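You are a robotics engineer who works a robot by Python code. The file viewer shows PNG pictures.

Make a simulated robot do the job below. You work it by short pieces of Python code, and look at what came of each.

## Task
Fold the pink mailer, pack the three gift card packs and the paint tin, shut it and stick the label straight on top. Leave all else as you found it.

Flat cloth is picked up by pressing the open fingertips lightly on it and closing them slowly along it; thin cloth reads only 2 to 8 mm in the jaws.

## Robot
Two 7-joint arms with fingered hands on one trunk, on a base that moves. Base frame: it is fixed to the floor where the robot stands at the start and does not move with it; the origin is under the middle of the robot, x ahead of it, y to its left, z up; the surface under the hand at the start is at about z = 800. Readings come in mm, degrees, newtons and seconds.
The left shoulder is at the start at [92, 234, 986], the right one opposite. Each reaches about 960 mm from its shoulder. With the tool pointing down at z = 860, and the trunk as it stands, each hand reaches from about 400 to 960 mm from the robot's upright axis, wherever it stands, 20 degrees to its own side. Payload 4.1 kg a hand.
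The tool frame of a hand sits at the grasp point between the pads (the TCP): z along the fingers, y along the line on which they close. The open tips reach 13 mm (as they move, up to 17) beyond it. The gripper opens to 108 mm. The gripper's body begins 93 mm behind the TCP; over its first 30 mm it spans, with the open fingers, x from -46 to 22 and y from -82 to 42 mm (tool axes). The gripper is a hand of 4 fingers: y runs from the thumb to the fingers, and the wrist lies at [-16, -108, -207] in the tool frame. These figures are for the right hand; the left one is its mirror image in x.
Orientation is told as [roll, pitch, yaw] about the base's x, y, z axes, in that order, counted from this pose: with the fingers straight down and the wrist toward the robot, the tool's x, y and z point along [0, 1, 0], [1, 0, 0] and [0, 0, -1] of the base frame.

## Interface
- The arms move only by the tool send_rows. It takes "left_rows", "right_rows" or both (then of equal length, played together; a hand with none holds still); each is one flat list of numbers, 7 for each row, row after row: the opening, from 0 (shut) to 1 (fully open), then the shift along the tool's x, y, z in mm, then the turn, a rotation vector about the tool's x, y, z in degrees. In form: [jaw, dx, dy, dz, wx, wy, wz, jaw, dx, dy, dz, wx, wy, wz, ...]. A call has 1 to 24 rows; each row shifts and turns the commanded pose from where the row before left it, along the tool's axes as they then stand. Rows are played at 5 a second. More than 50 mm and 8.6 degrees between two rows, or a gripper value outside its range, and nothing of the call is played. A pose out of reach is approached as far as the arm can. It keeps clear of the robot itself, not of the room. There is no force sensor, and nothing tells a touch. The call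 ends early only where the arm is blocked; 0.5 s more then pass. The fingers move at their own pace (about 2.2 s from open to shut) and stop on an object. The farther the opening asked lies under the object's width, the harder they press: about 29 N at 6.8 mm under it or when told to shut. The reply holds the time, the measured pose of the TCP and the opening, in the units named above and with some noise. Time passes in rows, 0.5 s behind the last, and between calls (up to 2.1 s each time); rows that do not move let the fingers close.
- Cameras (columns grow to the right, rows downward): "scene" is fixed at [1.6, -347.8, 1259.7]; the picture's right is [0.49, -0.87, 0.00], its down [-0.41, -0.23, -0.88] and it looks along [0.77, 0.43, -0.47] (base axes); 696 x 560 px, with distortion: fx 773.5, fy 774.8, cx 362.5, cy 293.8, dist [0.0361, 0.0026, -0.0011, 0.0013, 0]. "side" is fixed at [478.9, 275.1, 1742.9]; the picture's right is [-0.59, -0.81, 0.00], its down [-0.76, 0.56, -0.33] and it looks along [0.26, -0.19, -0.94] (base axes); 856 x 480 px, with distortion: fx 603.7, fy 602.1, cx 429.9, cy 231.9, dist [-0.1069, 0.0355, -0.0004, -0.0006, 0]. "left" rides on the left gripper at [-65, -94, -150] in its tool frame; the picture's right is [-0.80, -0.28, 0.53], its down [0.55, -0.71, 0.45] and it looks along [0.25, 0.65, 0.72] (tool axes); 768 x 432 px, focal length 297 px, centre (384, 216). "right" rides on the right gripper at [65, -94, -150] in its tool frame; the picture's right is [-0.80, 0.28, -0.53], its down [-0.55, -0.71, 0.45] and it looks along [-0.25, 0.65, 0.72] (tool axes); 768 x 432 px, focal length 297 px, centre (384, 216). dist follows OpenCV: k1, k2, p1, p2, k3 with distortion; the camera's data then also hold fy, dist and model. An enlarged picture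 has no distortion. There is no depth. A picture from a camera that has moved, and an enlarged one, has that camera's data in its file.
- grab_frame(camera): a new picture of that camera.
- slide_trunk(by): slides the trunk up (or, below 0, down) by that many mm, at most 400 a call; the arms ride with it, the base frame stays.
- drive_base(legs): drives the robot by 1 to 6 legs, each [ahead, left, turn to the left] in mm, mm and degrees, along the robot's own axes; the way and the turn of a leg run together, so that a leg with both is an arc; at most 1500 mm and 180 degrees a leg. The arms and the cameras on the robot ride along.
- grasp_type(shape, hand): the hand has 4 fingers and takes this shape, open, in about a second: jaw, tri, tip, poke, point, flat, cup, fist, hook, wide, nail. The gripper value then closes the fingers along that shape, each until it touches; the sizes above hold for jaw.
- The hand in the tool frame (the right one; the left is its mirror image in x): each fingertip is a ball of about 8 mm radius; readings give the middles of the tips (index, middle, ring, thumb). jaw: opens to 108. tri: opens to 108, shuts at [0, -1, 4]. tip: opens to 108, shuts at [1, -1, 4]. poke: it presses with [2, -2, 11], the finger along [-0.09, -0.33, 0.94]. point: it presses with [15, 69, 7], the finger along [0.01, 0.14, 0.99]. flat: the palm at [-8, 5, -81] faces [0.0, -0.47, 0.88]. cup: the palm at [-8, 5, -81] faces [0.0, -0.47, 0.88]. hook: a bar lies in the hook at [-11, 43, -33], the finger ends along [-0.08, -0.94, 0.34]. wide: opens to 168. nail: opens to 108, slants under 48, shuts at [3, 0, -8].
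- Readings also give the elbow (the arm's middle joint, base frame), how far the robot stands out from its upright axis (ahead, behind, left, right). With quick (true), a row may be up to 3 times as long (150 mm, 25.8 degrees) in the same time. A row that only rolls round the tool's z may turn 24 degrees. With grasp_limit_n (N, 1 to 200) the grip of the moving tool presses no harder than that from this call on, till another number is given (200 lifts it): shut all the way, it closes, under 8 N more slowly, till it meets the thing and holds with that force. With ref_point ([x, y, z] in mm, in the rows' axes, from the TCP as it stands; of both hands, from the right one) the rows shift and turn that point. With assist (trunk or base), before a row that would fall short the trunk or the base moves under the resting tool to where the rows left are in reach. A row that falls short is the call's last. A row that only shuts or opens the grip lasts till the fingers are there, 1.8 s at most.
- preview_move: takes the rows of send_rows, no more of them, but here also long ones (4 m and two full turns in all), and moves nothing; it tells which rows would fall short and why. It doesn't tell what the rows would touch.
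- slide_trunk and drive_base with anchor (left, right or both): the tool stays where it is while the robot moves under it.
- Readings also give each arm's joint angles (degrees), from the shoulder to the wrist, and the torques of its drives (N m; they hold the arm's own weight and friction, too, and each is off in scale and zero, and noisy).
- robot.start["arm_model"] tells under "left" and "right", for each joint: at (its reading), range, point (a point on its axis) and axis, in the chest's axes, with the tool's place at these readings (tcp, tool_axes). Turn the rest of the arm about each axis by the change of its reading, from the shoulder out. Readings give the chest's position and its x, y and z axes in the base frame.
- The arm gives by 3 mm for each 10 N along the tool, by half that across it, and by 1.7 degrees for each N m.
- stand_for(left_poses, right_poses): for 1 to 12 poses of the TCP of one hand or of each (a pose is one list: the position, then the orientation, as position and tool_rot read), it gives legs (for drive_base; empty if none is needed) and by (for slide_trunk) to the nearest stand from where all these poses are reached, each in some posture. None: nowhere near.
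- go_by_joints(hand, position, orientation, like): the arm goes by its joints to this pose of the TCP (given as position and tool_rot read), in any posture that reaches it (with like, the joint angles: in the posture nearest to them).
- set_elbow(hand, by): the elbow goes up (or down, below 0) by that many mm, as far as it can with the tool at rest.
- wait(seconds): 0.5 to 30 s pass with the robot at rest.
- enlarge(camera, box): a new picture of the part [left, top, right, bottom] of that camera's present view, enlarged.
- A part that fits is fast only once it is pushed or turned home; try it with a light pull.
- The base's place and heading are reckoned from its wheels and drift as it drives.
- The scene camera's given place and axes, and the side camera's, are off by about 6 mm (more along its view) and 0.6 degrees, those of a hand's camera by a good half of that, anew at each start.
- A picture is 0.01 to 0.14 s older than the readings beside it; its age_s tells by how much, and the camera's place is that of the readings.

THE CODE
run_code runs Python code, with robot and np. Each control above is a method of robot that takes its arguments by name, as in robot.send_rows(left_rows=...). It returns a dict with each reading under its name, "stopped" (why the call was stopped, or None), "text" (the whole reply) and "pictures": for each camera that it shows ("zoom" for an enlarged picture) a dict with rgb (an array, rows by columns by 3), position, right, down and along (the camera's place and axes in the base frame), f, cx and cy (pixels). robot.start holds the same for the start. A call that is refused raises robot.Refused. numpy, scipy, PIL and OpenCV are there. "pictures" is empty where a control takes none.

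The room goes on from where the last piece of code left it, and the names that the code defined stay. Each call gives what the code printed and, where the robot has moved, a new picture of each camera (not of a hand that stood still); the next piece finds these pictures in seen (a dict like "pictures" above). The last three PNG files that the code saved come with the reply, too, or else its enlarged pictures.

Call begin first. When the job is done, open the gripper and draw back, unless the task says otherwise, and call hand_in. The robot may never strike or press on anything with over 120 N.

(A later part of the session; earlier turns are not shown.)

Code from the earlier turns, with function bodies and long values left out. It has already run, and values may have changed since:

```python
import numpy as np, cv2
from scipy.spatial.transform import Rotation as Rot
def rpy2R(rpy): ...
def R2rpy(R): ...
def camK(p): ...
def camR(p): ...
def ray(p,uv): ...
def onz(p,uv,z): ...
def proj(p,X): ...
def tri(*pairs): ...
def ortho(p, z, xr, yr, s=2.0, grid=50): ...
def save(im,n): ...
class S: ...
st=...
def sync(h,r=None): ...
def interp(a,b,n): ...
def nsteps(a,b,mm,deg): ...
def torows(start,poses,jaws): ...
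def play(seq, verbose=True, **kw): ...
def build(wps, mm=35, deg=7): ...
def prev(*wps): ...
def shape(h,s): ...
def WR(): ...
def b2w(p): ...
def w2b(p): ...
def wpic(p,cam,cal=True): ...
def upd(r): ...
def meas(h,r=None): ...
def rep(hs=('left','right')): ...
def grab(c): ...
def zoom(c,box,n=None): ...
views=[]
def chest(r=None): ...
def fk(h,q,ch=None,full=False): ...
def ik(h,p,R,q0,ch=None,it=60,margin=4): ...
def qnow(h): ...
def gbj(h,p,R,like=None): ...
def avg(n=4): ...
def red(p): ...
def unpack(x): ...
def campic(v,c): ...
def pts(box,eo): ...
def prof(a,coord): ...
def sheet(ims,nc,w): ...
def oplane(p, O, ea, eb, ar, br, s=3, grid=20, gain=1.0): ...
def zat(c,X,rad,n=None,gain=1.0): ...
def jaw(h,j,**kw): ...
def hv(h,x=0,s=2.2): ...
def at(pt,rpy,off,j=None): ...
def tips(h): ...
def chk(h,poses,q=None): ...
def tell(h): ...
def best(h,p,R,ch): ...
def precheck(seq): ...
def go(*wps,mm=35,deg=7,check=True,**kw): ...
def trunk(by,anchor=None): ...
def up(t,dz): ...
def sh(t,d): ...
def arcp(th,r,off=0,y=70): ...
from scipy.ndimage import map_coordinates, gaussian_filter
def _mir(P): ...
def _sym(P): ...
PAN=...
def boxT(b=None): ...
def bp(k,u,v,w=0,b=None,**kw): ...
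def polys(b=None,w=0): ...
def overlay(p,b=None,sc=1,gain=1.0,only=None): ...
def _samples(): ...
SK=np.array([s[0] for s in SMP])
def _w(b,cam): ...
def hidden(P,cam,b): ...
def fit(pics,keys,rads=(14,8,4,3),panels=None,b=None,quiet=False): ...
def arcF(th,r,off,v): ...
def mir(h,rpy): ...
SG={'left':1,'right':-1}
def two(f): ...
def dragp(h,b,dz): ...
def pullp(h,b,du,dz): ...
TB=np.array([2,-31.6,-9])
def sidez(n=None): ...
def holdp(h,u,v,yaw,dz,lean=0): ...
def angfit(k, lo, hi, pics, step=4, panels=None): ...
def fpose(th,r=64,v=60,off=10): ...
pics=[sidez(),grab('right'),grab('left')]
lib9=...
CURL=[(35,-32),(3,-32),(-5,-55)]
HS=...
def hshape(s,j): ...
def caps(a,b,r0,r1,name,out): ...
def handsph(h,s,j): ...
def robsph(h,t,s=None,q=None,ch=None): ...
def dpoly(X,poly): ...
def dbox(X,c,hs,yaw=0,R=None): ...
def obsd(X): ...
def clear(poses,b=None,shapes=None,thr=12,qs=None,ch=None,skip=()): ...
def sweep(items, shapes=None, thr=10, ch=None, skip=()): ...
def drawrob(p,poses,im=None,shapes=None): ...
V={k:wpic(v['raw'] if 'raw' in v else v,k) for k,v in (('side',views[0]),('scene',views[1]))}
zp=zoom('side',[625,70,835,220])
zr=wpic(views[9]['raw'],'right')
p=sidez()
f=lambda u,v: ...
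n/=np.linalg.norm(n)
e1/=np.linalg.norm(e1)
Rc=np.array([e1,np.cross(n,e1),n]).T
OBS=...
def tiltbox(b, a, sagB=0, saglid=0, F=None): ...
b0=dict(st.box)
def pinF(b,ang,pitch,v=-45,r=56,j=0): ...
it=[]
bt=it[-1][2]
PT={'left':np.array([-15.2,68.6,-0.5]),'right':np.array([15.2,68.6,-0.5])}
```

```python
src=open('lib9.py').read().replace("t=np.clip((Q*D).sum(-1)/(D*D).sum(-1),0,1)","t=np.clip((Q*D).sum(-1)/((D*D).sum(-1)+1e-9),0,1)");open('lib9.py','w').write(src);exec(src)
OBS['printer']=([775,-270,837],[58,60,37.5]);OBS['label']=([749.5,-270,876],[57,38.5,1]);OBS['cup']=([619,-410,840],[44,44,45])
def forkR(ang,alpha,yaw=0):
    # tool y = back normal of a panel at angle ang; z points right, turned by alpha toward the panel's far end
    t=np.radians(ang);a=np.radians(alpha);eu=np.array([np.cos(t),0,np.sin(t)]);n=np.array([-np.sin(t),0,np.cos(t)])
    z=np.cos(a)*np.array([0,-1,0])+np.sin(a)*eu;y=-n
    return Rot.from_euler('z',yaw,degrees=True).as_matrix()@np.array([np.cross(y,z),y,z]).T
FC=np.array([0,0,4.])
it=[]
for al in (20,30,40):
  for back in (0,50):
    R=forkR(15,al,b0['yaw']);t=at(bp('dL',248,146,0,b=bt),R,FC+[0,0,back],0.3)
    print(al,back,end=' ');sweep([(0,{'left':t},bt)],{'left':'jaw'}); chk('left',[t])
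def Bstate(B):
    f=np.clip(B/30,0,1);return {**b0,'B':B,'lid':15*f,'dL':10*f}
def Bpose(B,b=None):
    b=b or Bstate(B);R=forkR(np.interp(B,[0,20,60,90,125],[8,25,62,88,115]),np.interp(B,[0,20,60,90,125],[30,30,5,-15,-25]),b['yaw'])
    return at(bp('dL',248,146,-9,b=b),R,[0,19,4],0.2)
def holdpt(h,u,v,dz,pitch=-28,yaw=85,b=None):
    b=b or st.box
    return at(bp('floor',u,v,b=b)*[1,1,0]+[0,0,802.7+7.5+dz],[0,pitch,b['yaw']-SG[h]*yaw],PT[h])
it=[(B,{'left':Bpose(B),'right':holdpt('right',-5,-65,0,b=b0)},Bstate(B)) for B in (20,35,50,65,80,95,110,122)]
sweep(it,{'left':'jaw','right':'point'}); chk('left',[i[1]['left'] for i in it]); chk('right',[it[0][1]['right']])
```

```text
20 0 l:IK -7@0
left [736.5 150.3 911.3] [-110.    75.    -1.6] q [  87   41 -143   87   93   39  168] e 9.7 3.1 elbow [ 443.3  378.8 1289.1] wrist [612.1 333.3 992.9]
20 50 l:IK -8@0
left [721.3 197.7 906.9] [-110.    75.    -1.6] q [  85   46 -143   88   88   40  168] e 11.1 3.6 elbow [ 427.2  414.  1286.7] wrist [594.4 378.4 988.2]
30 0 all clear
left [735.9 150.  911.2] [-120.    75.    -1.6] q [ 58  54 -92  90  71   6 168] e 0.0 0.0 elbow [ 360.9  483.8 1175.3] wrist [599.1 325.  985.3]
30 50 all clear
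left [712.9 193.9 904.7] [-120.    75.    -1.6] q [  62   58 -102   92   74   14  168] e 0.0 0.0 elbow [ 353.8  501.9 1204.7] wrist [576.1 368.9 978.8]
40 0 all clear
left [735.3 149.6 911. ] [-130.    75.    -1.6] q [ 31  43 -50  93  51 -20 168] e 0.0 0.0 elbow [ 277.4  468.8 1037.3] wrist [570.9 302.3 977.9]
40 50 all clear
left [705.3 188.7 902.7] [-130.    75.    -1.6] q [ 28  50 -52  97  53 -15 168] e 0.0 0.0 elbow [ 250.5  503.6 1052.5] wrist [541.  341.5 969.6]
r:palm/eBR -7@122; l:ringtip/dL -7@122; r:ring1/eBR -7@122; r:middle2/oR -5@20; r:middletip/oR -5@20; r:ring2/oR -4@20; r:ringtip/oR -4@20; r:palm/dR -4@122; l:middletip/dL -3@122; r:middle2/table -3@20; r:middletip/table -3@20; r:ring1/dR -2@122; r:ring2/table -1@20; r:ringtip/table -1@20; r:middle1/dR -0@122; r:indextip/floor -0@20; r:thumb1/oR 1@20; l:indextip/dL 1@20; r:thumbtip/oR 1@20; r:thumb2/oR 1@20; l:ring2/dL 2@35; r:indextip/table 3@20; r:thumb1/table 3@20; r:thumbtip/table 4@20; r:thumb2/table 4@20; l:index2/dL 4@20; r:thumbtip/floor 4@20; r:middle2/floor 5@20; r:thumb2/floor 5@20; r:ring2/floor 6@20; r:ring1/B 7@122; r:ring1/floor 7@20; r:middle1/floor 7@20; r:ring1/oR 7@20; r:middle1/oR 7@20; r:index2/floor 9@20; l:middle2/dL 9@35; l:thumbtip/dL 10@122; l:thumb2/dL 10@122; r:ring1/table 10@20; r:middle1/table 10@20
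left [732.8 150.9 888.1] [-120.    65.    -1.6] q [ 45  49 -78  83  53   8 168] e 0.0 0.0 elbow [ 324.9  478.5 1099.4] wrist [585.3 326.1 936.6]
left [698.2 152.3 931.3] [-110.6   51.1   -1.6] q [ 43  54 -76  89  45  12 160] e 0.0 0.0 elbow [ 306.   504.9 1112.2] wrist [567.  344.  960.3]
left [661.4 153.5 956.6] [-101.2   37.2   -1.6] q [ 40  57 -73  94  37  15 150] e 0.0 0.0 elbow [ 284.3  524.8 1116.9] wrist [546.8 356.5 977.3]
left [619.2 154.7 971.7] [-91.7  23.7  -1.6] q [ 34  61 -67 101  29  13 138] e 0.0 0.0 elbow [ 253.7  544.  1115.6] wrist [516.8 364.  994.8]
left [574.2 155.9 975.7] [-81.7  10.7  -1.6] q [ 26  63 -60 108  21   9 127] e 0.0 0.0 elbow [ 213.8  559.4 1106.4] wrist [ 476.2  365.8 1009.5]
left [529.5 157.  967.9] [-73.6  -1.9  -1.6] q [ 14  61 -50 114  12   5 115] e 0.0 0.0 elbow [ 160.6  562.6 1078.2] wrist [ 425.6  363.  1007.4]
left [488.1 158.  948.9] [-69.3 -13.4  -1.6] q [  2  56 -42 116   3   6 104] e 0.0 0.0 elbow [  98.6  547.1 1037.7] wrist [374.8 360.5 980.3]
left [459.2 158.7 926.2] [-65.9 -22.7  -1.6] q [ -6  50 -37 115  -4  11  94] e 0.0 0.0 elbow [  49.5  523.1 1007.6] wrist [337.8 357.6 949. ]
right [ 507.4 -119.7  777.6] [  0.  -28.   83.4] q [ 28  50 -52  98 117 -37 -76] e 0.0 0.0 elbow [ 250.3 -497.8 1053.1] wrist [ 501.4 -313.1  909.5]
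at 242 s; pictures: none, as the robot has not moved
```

```python
go({'left':up(st.cmd['left'],50),'right':up(st.cmd['right'],90)},mm=20)
go({'left':([480,300,930],rpy2R([0,0,-45]))})
shape('left','jaw')
Rf=forkR(17,32,b0['yaw']); stand=at(bp('dL',248,146,0,b=bt),Rf,FC+[0,0,75],0.35)
g=pinF(b0,87,0,j=0.4)
sweep([(0,{'left':stand,'right':g},b0),(1,{'left':stand,'right':it[0][1]['right'] if 0 else pinF(b0,47,-26)},bt)],{'left':'jaw','right':'jaw'})
go({'left':up(stand,30),'right':up(g,60)},{'left':stand,'right':g,'mm':12})
tell('right')
fit([sidez(),grab('right')],['x','y','yaw','F'],rads=(6,4,3))
```

```text
left t=246.0 pos [432.1  25.9 904. ] rpy [  0.  -11.3 -29.6] err [ 0.1 -1.  -1.9] 0.5deg w 47.2 q [  67   43 -113  137   -7  -76  106]
right t=246.0 pos [558.5   9.1 897.4] rpy [10.  -0.3 86.7] err [-1.  -0.6 -1.2] 0.1deg w 103.4 q [ 60  38 -67 101  90 -55 -19]
left t=248.2 pos [479.1 297.4 928.6] rpy [ -0.1  -0.2 -44.7] err [-0.9 -2.6 -1.4] 0.4deg w 47.2 q [  85   86 -130  127    1  -12   79]
left jaw [[-7.4, 58.9, 4.3], [10.2, 56.2, 2.9], [29.1, 53.4, 2.2], [6.6, -59.1, 3.2]]
r:thumbtip/F -2@1; r:middletip/F -1@1; r:indextip/F -1@1; r:ringtip/F -0@1; r:thumb2/F 1@1; r:index2/F 6@1
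left t=256.3 pos [699.3 213.5 898.8] rpy [-122.7   72.8   -2.1] err [-0.3 -1.  -0.7] 0.3deg w 38.8 q [  69   59 -114   96   92   24  153]
right t=256.3 pos [425.3 -37.2 858.8] rpy [ 0.1  0.1 -1.4] err [-0.  -1.1 -1.5] 0.2deg w 43.0 q [  32   29  -78  131   -1 -106   89]
right err [-0.  -1.1 -1.5] tips tool [[8.1, 28.5, 3.8], [-9.8, 28.9, 3.5], [-26.6, 29.1, 0.1], [-1.9, -29.9, 3.2]] 
    W [[454.0, -29.8, 855.0], [453.9, -47.7, 855.2], [453.7, -64.5, 858.6], [395.3, -38.3, 855.6]]
fit {'x': 506.3, 'y': 6.5, 'yaw': -1.3, 'F': 86.9} n 449 med 0.71 {'F': 50}
at 256 s; pictures: scene, right, left, side, 351_zoom.png
```

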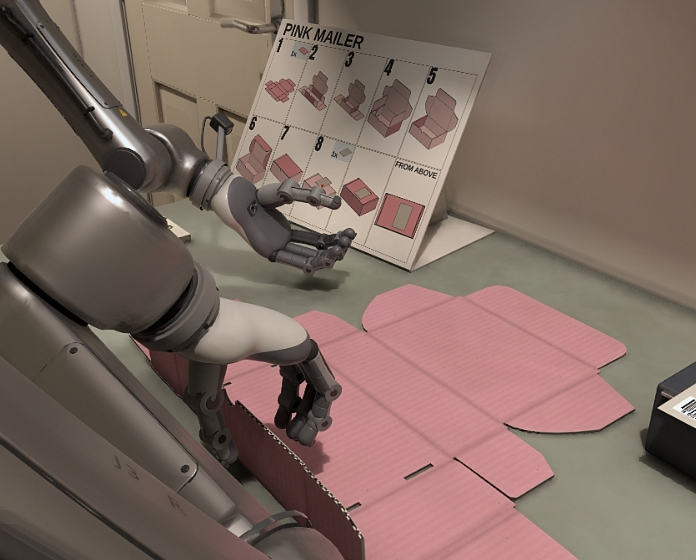

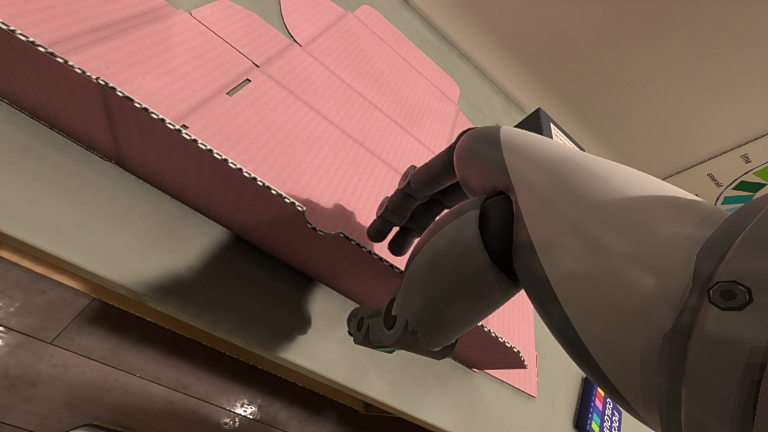

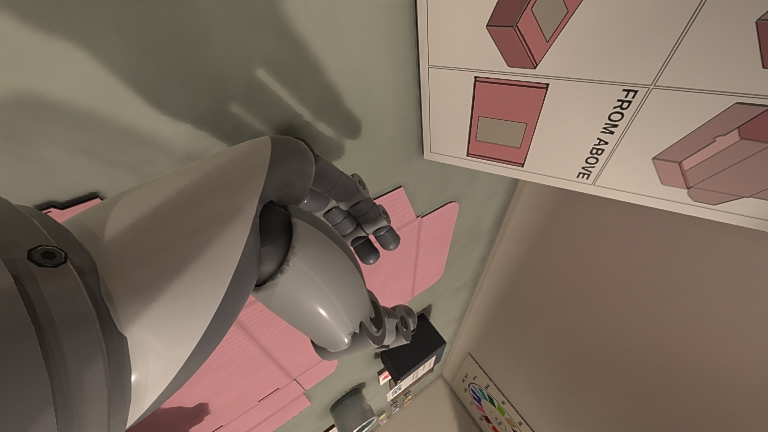

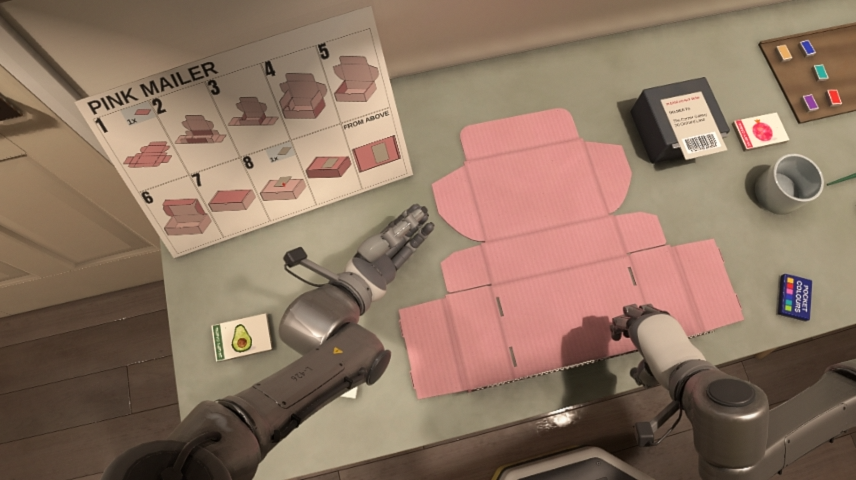

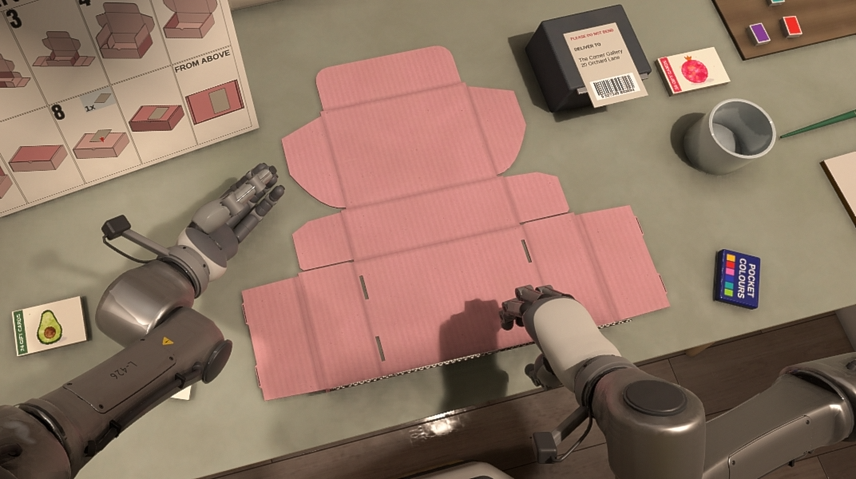

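```python
b0=dict(st.box)
go({'right':pinF(b0,87,0,j=0.4)},verbose=False)
jaw('right',0.0,grasp_limit_n=200); upd(robot.wait(seconds=0.5)); tell('right')
go(*[{'right':pinF(b0,a,(a-87)*0.7,r=56-min(2,(87-a)/2))} for a in range(85,54,-3)]); tell('right')
st.box=tiltbox(b0,15,6,3,70)
pics=[sidez(),grab('right'),grab('scene')]
def scan(f,vals,pics,panels):
    G=[]
    for p in pics:
        a=p['rgb'].astype(float);rn=gaussian_filter((a[...,0]-a[...,1])/(a[...,0]+25),1.0);G.append(gaussian_filter(np.hypot(*np.gradient(rn)),2))
    sc=[]
    for t in vals:
        b=f(t);s=0
        for p,g in zip(pics,G):
            P,_,_=_w(b,p['position']);P=P[np.isin(SK,panels)];P=P[(P-p['position'])@p['along']>30]
            if len(P): uv=proj(p,P);s+=map_coordinates(g,[uv[:,1],uv[:,0]],order=1,cval=0).sum()
        sc.append(s)
    t=vals[int(np.argmax(sc))];print('scan',t,'%.2f vs %.2f'%(max(sc),np.median(sc)));st.box=f(t)
scan(lambda a:tiltbox(b0,a,min(a,6),min(a/2,3),55+a),np.arange(0,35),pics,['iL','iR','eBL','eBR','dL','dR','tuck'])
fit(pics,['x','y','z','yaw','pitch','roll','F','B','lid'],rads=(10,6,4,3)); save(overlay(pics[2]),'a.png')
```

```text
right t=259.3 pos [426.7 -36.9 860.4] rpy [ 0.1  0.  -1.4] err [ 0.9 -0.3  0.1] 0.1deg w 0.0 q [  32   29  -78  131   -1 -105   89]
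right err [ 0.9 -0.4  0.2] tips tool [[8.0, 6.7, 4.0], [-10.0, 4.4, 3.8], [-26.5, 2.6, -0.1], [1.0, -8.2, 1.2]] 
    W [[433.6, -29.2, 856.5], [430.9, -47.1, 856.7], [428.7, -63.6, 860.6], [418.5, -35.8, 859.3]]
right t=262.5 pos [396.4 -36.5 852.8] rpy [ -0.  -22.7  -1.3] err [-0.2 -0.6  4.4] 0.3deg w 0.0 q [  27   29  -94  125  -36 -104   95]
right err [-0.2 -0.6  4.4] tips tool [[9.4, 5.1, 2.4], [-11.0, 4.0, 3.6], [-26.5, 2.6, -0.1], [1.4, -9.6, 2.2]] 
    W [[402.2, -27.3, 852.6], [401.2, -47.6, 851.0], [398.1, -63.1, 853.9], [388.4, -35.0, 847.1]]
scan 2 9.10 vs 5.46
fit {'x': 504.6, 'y': 1.8, 'z': 805.1, 'yaw': -4.7, 'pitch': -0.3, 'roll': 0.2, 'F': 57.6, 'B': -1.0, 'lid': 0.4} n 620 med 0.74 {'F': 56, 'B': 2, 'lid': 6}
at 263 s; pictures: scene, right, side, a.png
```

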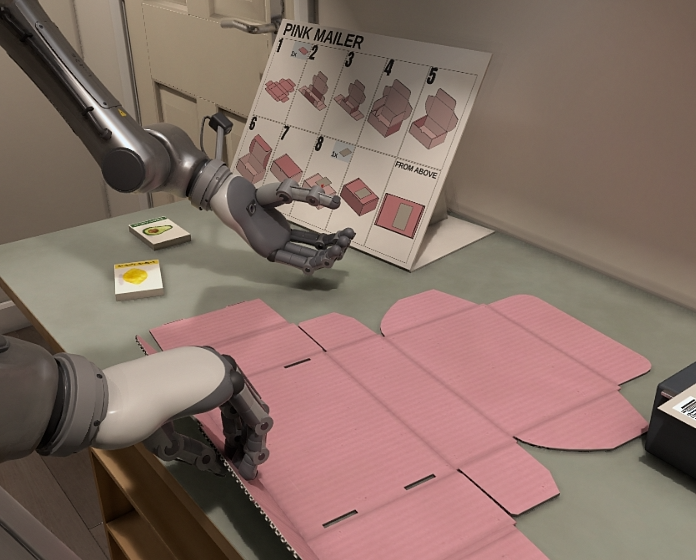

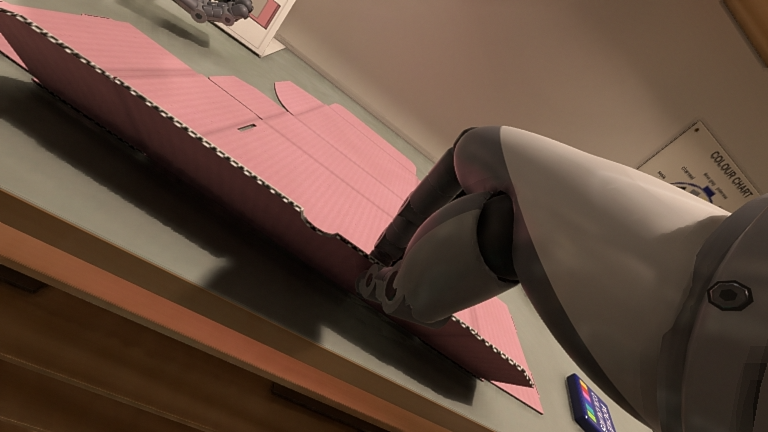

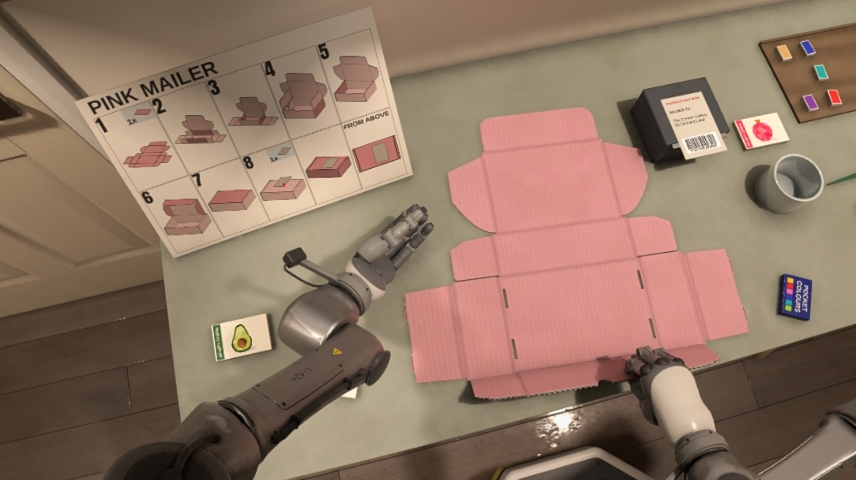

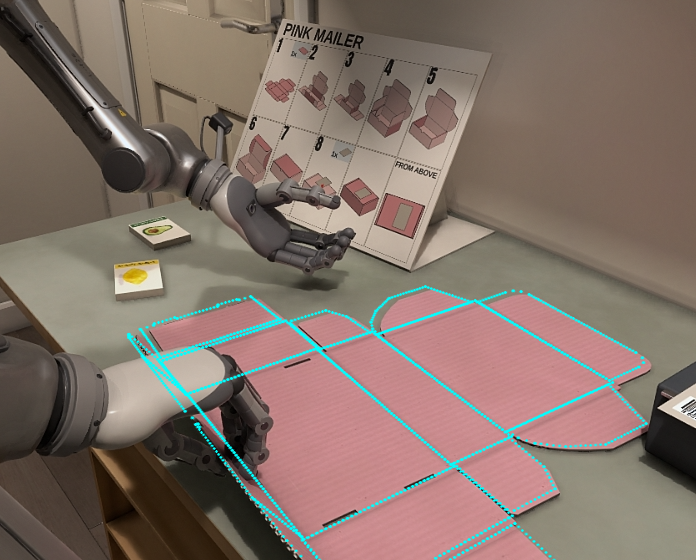

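```python
z1=zoom('scene',[300,330,696,560],'a.png'); z2=zoom('scene',[120,270,460,430],'b.png')
fit([sidez(),z1,z2],['x','y','z','yaw','pitch','roll','F','B','lid'],rads=(10,6,4,3)); save(overlay(z1),'c.png')
print(st.last['right_joint torques'])
```

```text
fit {'x': 507.8, 'y': -1.8, 'z': 802.0, 'yaw': -6.1, 'pitch': -0.2, 'roll': -0.1, 'F': 57.0, 'B': 0.2, 'lid': -0.9} n 474 med 0.34 {'F': 25, 'B': 2, 'lid': 4}
[10.45, 3.64, 0.96, 6.55, -0.07, -0.48, 0.04]
at 263 s; pictures: a.png, b.png, c.png
```

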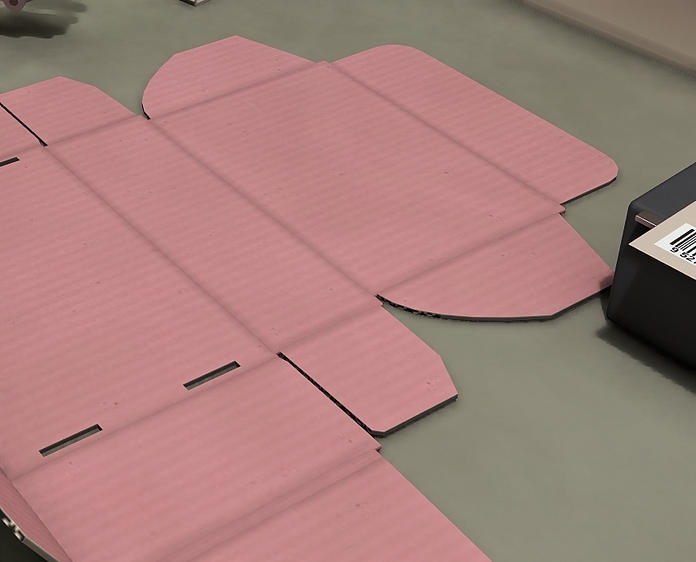

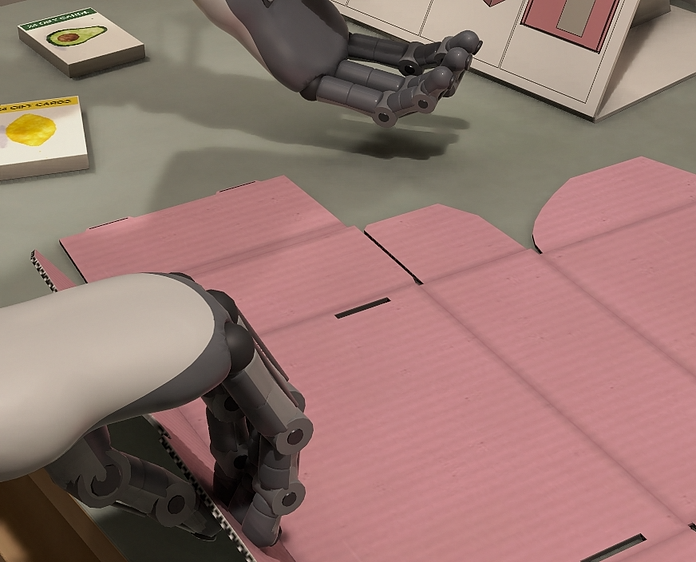

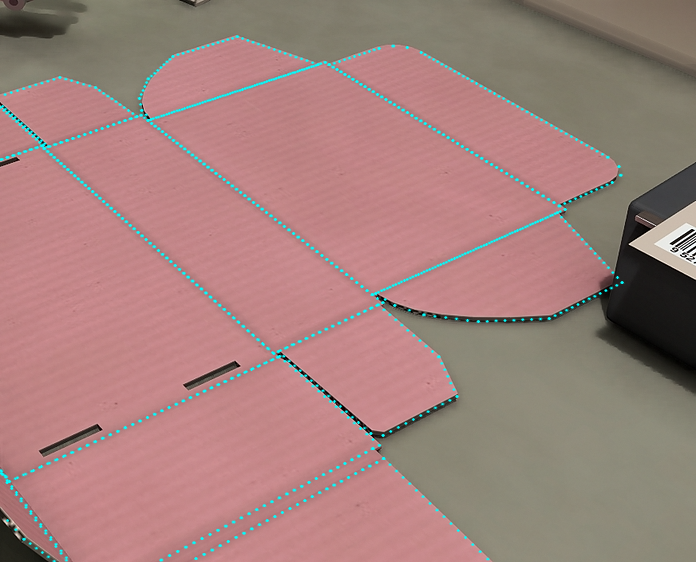

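```python
go(*[{'right':pinF(b0,a,(a-87)*0.7,r=56)} for a in list(range(58,87,4))+[87]],verbose=False)
p,R=st.cmd['right']
go({'right':(p+[0,0,1.5],rpy2R([0,0,4.8]))},deg=1.5); 
st.box={**b0,'yaw':-1,'x':505,'y':9}
fit([sidez(),grab('scene')],['x','y','yaw','F'],rads=(20,10,6,4,3)); tell('right')
```

```text
right t=266.5 pos [426.4 -38.6 860.9] rpy [-0.1 -0.3  4.9] err [ 0.6 -1.9 -0.9] 0.3deg w 0.0 q [  31   31  -78  132   -1 -101   84]
fit {'x': 501.6, 'y': 11.3, 'yaw': 2.8, 'F': 86.2} n 524 med 0.50 {'F': 63}
right err [ 0.6 -1.9 -0.9] tips tool [[8.8, 5.2, 3.3], [-11.0, 4.0, 3.6], [-28.4, 3.0, -0.5], [0.7, -8.0, 2.2]] 
    W [[430.8, -29.3, 857.6], [431.3, -49.2, 857.3], [431.8, -66.6, 861.5], [418.4, -38.5, 858.7]]
at 267 s; pictures: scene, right, side, 372_zoom.png
```

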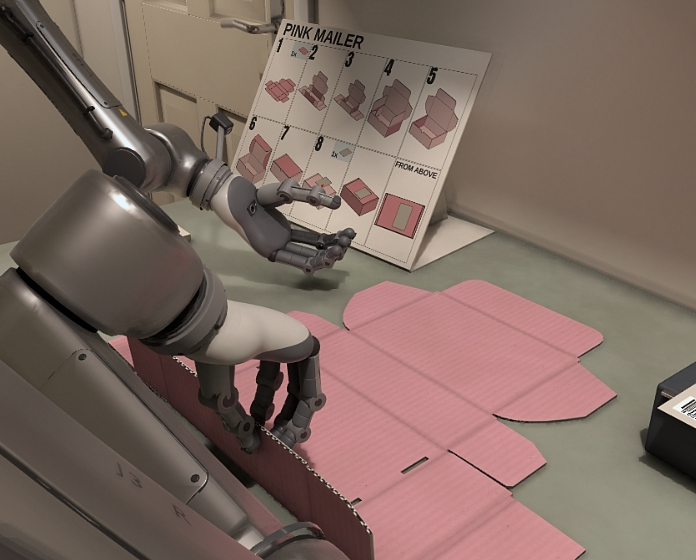

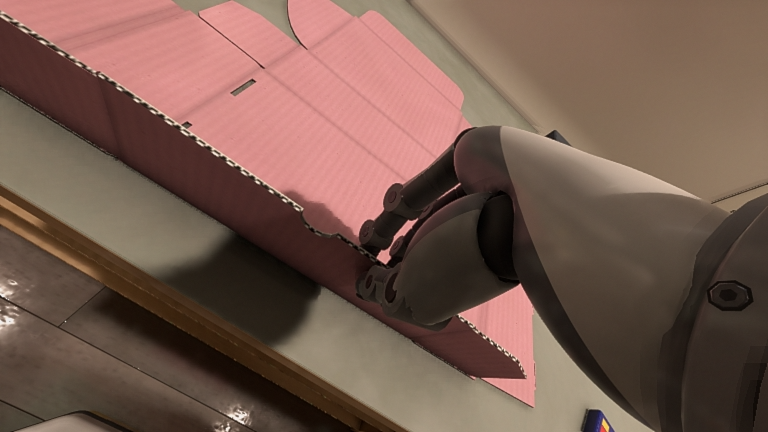

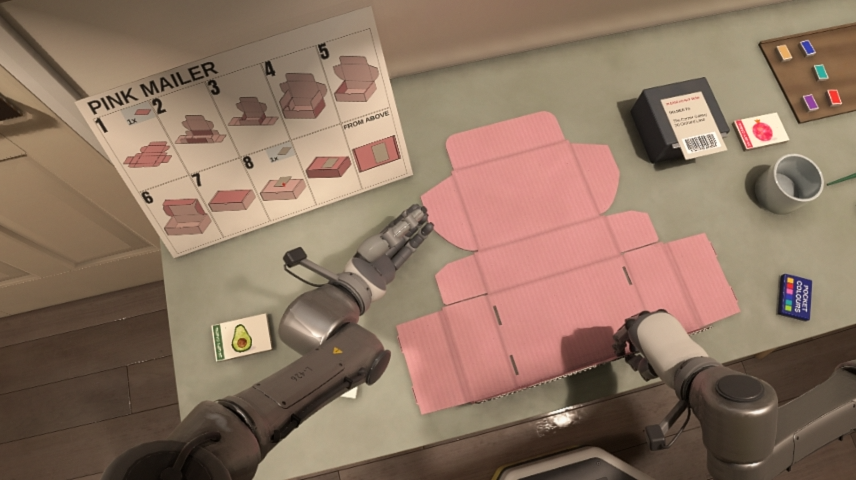

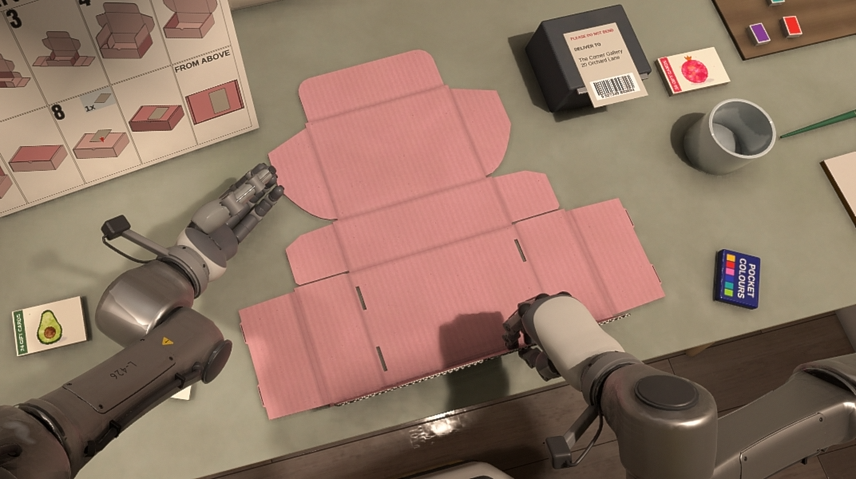

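```python
p,R=st.cmd['right']
go({'right':(p+[0,3,0],rpy2R([0,0,2.0]))},deg=1.5); st.box.update(yaw=0,x=504,y=10)
fit([sidez(),grab('scene')],['x','y','yaw','F'],rads=(14,8,4,3)); b0=dict(st.box)
def invbox(phi,b=None,B=None):
    b=b or b0;c=bp('floor',76.5,0,0,b=b);n={**b,'pitch':phi,'B':phi if B is None else B}
    d=c-bp('floor',76.5,0,0,b=n);n['x']+=d[0];n['y']+=d[1];n['z']+=d[2];return n
Tf=boxT(b0)['floor'];p,R=st.cmd['right'];ploc=Tf[0].T@(p+R@[0,-1,3]-Tf[1]);Rp0=R.copy();print(ploc)
def invpose(phi,k=0.75):
    Tq=boxT(invbox(phi))['floor'];ax=Tf[0][:,1]
    return at(Tq[0]@ploc+Tq[1],Rot.from_rotvec(ax*np.radians(phi*k)).as_matrix()@Rp0,[0,-1,3],0.)
def holdB(u,v,dz,lean,pitch=-10,yaw=-90):
    R=Rot.from_euler('y',lean,degrees=True).as_matrix()@rpy2R([0,pitch,yaw+b0['yaw']])
    return at(bp('floor',u,v,b=b0)*[1,1,0]+[0,0,802.7+7.5+dz],R,PT['left'])
for u,lean,yaw in ((115,20,-90),(120,25,-90),(120,30,-80),(125,15,-100)):
    hp=holdB(u,35,0,lean,yaw=yaw);print(u,lean,yaw)
    sweep([(ph,{'left':hp,'right':invpose(ph)},invbox(ph)) for ph in (0,40,60,70,78)],{'left':'point'},thr=15,skip=('table',)); chk('left',[hp])
chk('right',[invpose(ph) for ph in (20,40,60,78)])
```

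```text
right t=267.4 pos [426.2 -34.5 861. ] rpy [ 0.1 -0.3  2. ] err [ 0.4 -0.9 -0.8] 0.3deg w 0.0 q [  31   29  -77  131   -2 -103   85]
fit {'x': 508.8, 'y': 4.4, 'yaw': -5.7, 'F': 87.0} n 464 med 0.50 {'F': 40}
[-79.9 -46.2  57.4]
115 20 -90
l:IK -4@0; r:index2/F -2@78; r:indextip/F -2@78; l:forearm/iL -2@78; r:thumbtip/F -1@78; l:indextip/B -0@40; r:middletip/F 1@78; l:ring2/dL 2@40; l:ringtip/dL 2@40; l:ring2/lid 2@40; l:ringtip/lid 2@40; r:ringtip/F 2@78; l:ring1/lid 4@40; r:thumb2/F 4@0; l:middle2/B 6@40; l:middletip/B 6@40; l:middle2/lid 6@0; l:middletip/lid 6@0; l:middletip/eBL 7@40; l:middle2/eBL 7@40; l:middletip/dL 7@0; l:middle2/dL 7@0; l:ring2/B 7@70; l:ringtip/B 7@70; r:middle2/F 8@78; r:ring2/F 8@78; l:ring1/B 10@40; l:middle1/B 10@40; l:middle1/lid 10@40; l:index2/B 10@40; l:ring2/eBL 11@70; l:ringtip/eBL 11@70
left [643.   93.5 791.1] [-20.3 -11.3 -91.9] q [  67   17 -143   20   25   79   72] e 4.6 0.2 elbow [ 429.6  272.1 1113.7] wrist [729.7 233.6 957.4]
120 25 -90
l:IK -23@0; l:ring2/dL -3@40; l:ringtip/dL -3@40; l:ring2/lid -3@40; l:ringtip/lid -3@40; r:index2/F -2@78; r:indextip/F -2@78; r:thumbtip/F -1@78; l:ring1/lid -1@40; l:indextip/B -0@40; r:middletip/F 1@78; r:ringtip/F 2@78; l:middletip/dL 2@40; l:middle2/dL 2@40; l:middle2/B 2@40; l:middletip/B 2@40; l:middle2/lid 2@40; l:middletip/lid 2@40; r:thumb2/F 4@0; l:middletip/eBL 5@40; l:middle2/eBL 5@40; l:middle1/lid 7@40; l:middle1/B 7@40; r:middle2/F 8@78; r:ring2/F 8@78; l:ring2/B 9@40; l:ringtip/B 9@40; l:index2/B 10@40; l:forearm/iL 10@78; l:ring1/B 12@70; l:ring2/eBL 13@40; l:ringtip/eBL 13@40; l:thumbtip/B 14@40; l:thumb2/B 14@40
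left [646.2  93.  789.8] [-25.4 -11.4 -90.9] q [  71   20 -143   31   25   76   73] e 23.3 0.5 elbow [ 441.7  283.7 1144.4] wrist [724.  231.5 961.1]
120 30 -80
l:forearm/iL -11@78; l:ring1/lid -2@40; l:ring2/lid -2@40; r:index2/F -2@78; r:indextip/F -2@78; l:ring2/dL -2@40; l:ringtip/dL -1@40; r:thumbtip/F -1@78; l:indextip/B -0@40; l:ring2/B 0@40; l:ringtip/B 0@40; r:middletip/F 1@78; l:ringtip/lid 2@40; r:ringtip/F 2@78; l:ring2/eBL 2@70; l:ringtip/eBL 2@70; r:thumb2/F 4@0; l:ring1/B 5@70; l:middle2/B 5@40; l:middletip/B 5@40; l:middletip/eBL 6@40; l:middle2/eBL 6@40; l:middle1/B 7@40; l:middle2/lid 7@0; l:middle1/lid 8@40; r:middle2/F 8@78; r:ring2/F 8@78; l:middletip/lid 9@60; l:middle2/dL 9@60; l:index2/B 10@40; l:middletip/dL 10@60; l:ring1/dL 11@40
left [634.2  95.8 794.4] [-30.1  -6.5 -81.2] q [  64   15 -143   12   25   83   87] e 2.3 0.2 elbow [ 417.7  265.7 1090.1] wrist [728.5 239.1 953.6]
125 15 -100
l:IK -147@78; r:index2/F -2@78; r:indextip/F -2@78; r:thumbtip/F -1@78; l:indextip/B -0@40; r:middletip/F 1@78; r:ringtip/F 2@78; l:ring2/lid 3@40; l:ringtip/lid 3@40; r:thumb2/F 4@0; l:ring2/dL 5@40; l:ringtip/dL 5@40; l:middle2/lid 6@40; l:middletip/lid 6@40; l:middletip/dL 6@40; l:middle2/dL 6@40; l:ring1/lid 7@40; r:middle2/F 8@78; r:ring2/F 8@78; l:index2/B 10@40; l:middle1/lid 11@40; l:middle2/B 13@70; l:middletip/B 13@70; l:thumbtip/B 14@40; l:thumb2/B 14@40; l:thumbtip/lid 15@40; l:thumb2/lid 15@40
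left [665.2  87.7 789.7] [ -14.9  -13.7 -102.6] q [ 47  13 -68   6 160 -71 168] e 155.3 72.1 elbow [ 369.2  261.8 1022. ] wrist [570.4 314.3 753. ]
right [455.5 -36.6 911.5] [ 2.  14.9  2.3] q [  37   28  -60  131   28 -108   81] e 0.0 0.0 elbow [ 322.5 -365.7 1007.1] wrist [ 404.7  -62.3 1138.6]
right [500.3 -41.  948. ] [ 4.4 29.7  3.2] q [  44   27  -47  119   52 -111   76] e 0.0 0.0 elbow [ 363.  -349.5 1041.1] wrist [ 509.7  -72.7 1179.8]
right [554.9 -46.4 966.9] [ 7.6 44.5  5.1] q [  53   25  -42   98   69 -111   67] e 0.0 0.0 elbow [ 403.1 -326.9 1085.7] wrist [ 623.5  -84.  1187.6]
right [607.  -51.6 967. ] [12.3 57.7  8.8] q [  62   21  -43   70   78 -111   54] e 0.0 0.0 elbow [ 437.2 -279.4 1132.1] wrist [ 724.9  -94.  1164.8]
at 267 s; pictures: scene, right, side, 377_zoom.png
```

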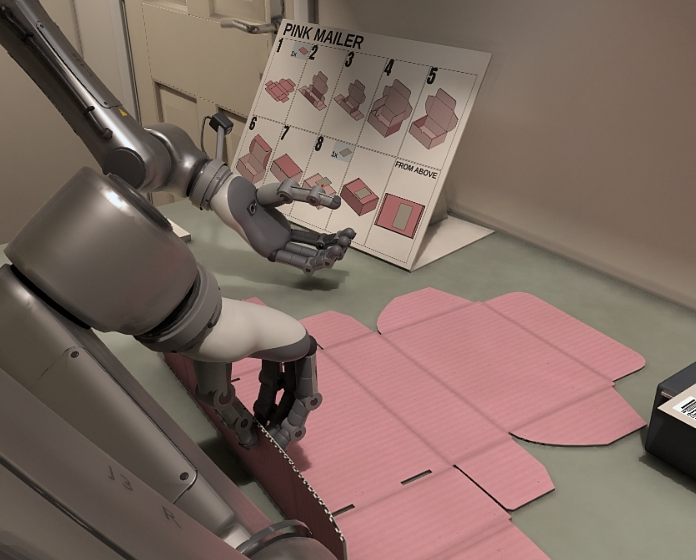

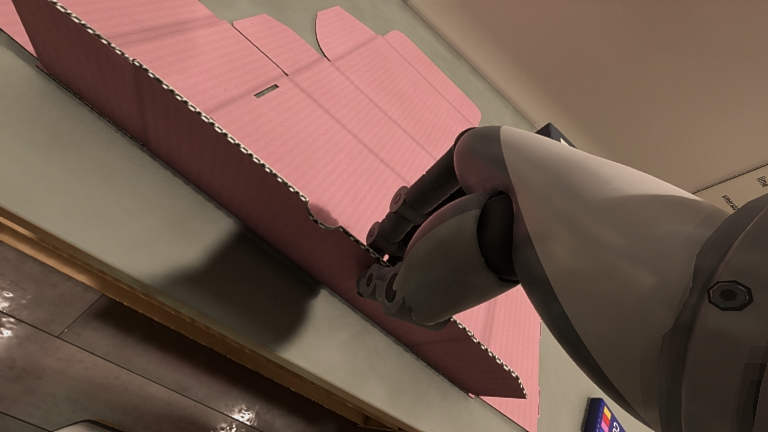

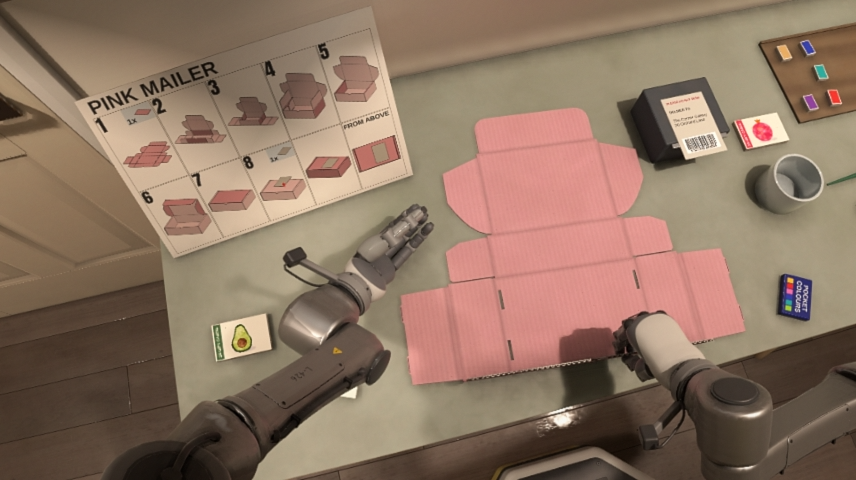

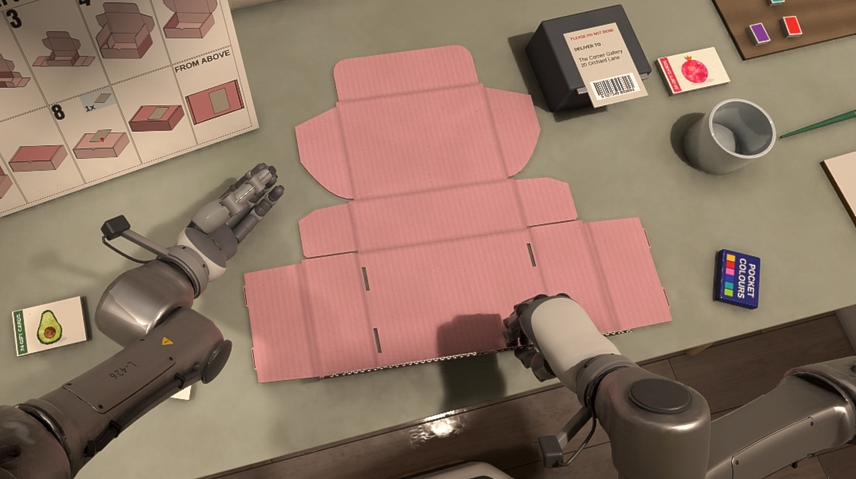

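```python
tell('right')
p,R=st.cmd['right']
go({'right':(p+[-32,10,1],rpy2R([0,0,4.0]))},mm=6,deg=1.5); upd(robot.wait(seconds=1)); st.box.update(yaw=-2,x=475,y=18)
pics=[sidez(),grab('scene')]
scan(lambda a:{**st.box,'yaw':a,'x':397+77+46*np.sin(np.radians(-a))*1,'y':-24+46+80*np.sin(np.radians(a))},np.arange(-10,10,0.5),pics,['iL','iR','eBL','eBR','dL','dR','tuck'])
fit(pics,['x','y','yaw','F'],rads=(14,8,4,3)); tell('right')
upd(robot.wait(seconds=3)); fit([sidez(),grab('scene')],['x','y','yaw','F'],rads=(14,8,4,3)); tell('right')
```

```text
right err [ 0.4 -0.9 -0.8] tips tool [[8.8, 5.2, 3.3], [-10.1, 3.8, 4.2], [-28.0, 1.3, -0.4], [0.7, -8.0, 2.2]] 
    W [[431.1, -25.5, 857.7], [430.4, -44.5, 856.8], [428.5, -62.4, 861.4], [418.2, -34.1, 858.8]]
right t=269.3 pos [394.7 -23.9 863.4] rpy [-0.1 -0.1  4.2] err [ 0.9 -0.3  0.6] 0.2deg w 0.0 q [  30   28  -81  134   -4 -106   86]
scan -3.5 12.52 vs 4.51
fit {'x': 475.1, 'y': 16.8, 'yaw': -3.5, 'F': 87.6} n 512 med 0.57 {'F': 47}
right err [ 1.4 -1.5 -0. ] tips tool [[6.7, 6.3, 2.5], [-9.7, 4.7, 3.6], [-26.0, 3.3, -1.7], [1.4, -8.2, 2.6]] 
    W [[401.0, -18.0, 860.3], [400.6, -34.5, 859.2], [400.3, -50.8, 864.6], [386.9, -24.3, 860.2]]
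fit {'x': 474.9, 'y': 17.7, 'yaw': -3.3, 'F': 87.6} n 515 med 0.56 {'F': 49}
right err [ 1.4 -1.4 -0. ] tips tool [[7.6, 6.0, 4.5], [-10.6, 2.8, 3.9], [-26.8, 3.8, -1.2], [1.4, -8.2, 2.6]] 
    W [[400.7, -17.0, 858.3], [398.8, -35.4, 858.9], [400.9, -51.5, 864.1], [387.0, -24.2, 860.2]]
at 273 s; pictures: scene, right, side, 383_zoom.png, 386_zoom.png
```

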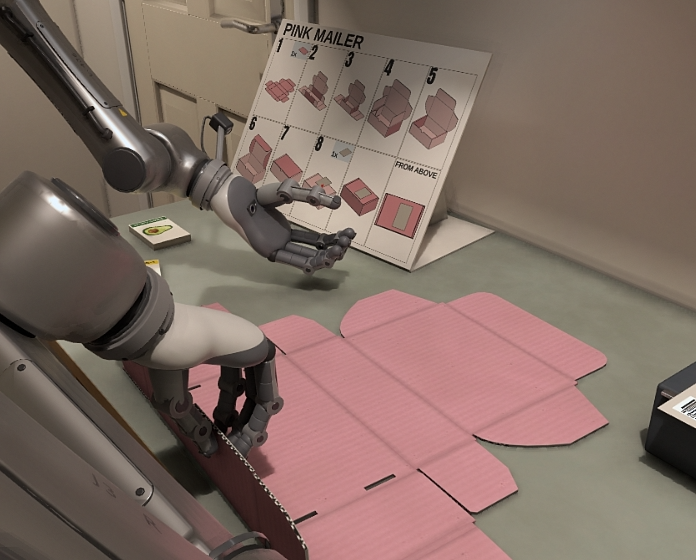

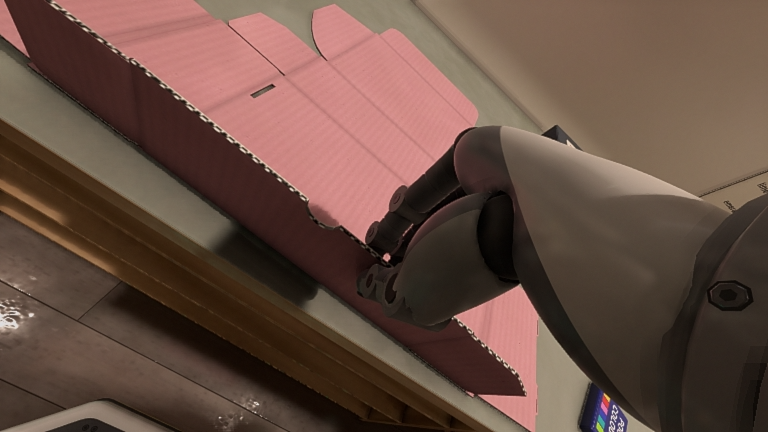

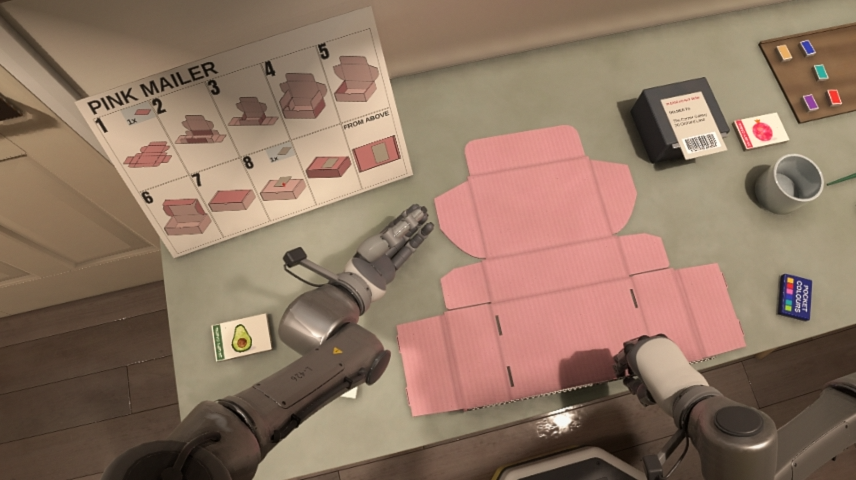

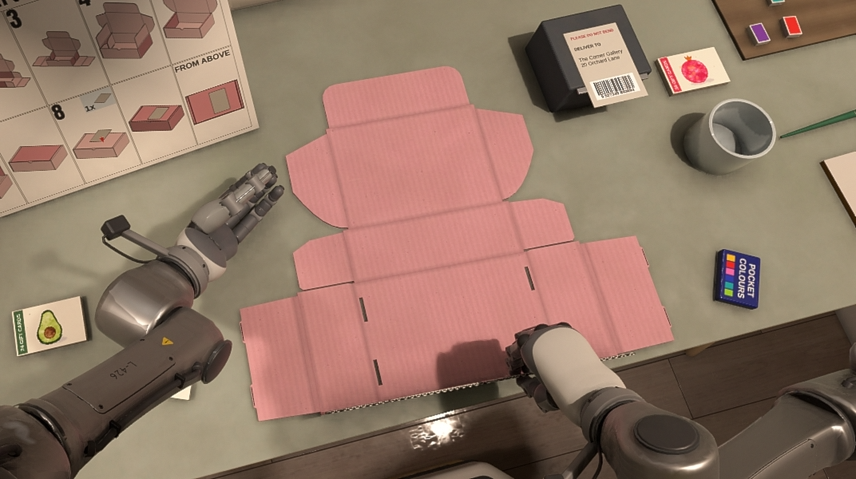

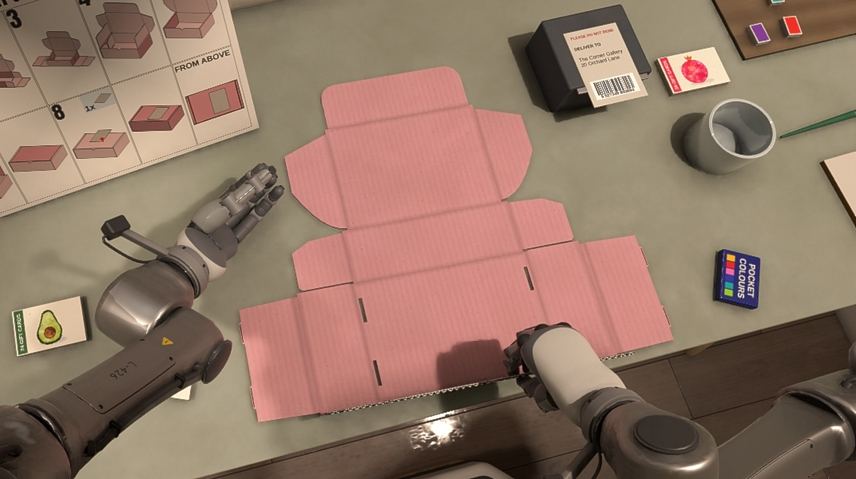

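```python
b0=dict(st.box)
Tf=boxT(b0)['floor'];p,R=st.cmd['right'];ploc=Tf[0].T@(p+R@[0,-1,3]-Tf[1])-[0,0,1.5];Rp0=R.copy();print(ploc)
hp=holdB(118,35,0,17,pitch=-6,yaw=-84)
sweep([(ph,{'left':hp,'right':invpose(ph)},invbox(ph)) for ph in (0,40,60,72)],{'left':'point'},thr=12,skip=('table',))
go({'left':([580,260,960],rpy2R([-20,10,-75]))}); shape('left','point')
go({'left':up(hp,50)},{'left':up(hp,5),'mm':15},{'left':up(hp,-6),'mm':4}); tell('left')
go(*[{'right':invpose(ph)} for ph in range(0,41,4)])
st.box=invbox(40); pics=[sidez(),grab('scene')]
fit(pics,['x','y','z','yaw','pitch','roll','F','B','lid'],rads=(14,8,4,3)); save(overlay(pics[1]),'a.png'); tell('left')
```

```text
[-79.6 -46.   56.9]
r:index2/F -2@72; r:indextip/F -2@72; r:thumbtip/F -1@72; l:indextip/B -0@40; r:middletip/F 0@72; r:ringtip/F 2@72; r:thumb2/F 4@0; l:cam/eFL 6@72; r:middle2/F 7@72; r:ring2/F 8@72; l:ring2/lid 11@0; l:ring1/lid 11@0; l:index2/B 11@0
left t=278.7 pos [579.8 257.7 958. ] rpy [-20.   10.  -74.9] err [-0.2 -2.3 -2. ] 0.1deg w 38.8 q [  90   60 -125   80  -21   52  107]
left point [[-14.7, 69.9, -1.2], [10.3, -7.3, -58.3], [26.3, -12.8, -61.2], [-11.7, 35.2, -27.3]]
left t=283.2 pos [604.7 112.9 797.3] rpy [-17.1  -5.8 -85.4] err [ 0.8 -1.8  3.9] 0.9deg w 0.0 q [  68   37 -112   56  -12   51   84]
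left err [ 0.8 -1.8  3.9] tips tool [[-17.3, 69.4, -0.2], [10.9, -6.5, -60.7], [27.7, -10.0, -67.4], [-10.9, 34.1, -28.7]] 
    W [[593.7, 43.3, 809.6], [631.9, 127.2, 851.2], [649.5, 132.2, 852.3], [605.2, 82.0, 831.2]]
right t=285.9 pos [468.2 -31.  947.6] rpy [ 4.5 29.7  5.4] err [ 0.  -3.1  0.1] 0.3deg w 0.0 q [  48   31  -54  125   56 -107   84]
fit {'x': 499.3, 'y': 13.8, 'z': 818.3, 'yaw': -7.1, 'pitch': 37.5, 'roll': -0.9, 'F': 111.8, 'B': 64.1, 'lid': -27.2} n 177 med 0.37 {'F': 0, 'B': 1, 'lid': 2}
left err [-0.3 -1.9  3.7] tips tool [[-15.3, 67.6, -0.2], [10.9, -6.5, -60.7], [27.7, -10.0, -67.4], [-10.9, 34.1, -28.7]] 
    W [[594.1, 45.3, 809.2], [630.9, 127.4, 850.9], [648.6, 132.4, 851.9], [603.9, 82.2, 831.3]]
at 286 s; pictures: scene, right, left, side, a.png
```

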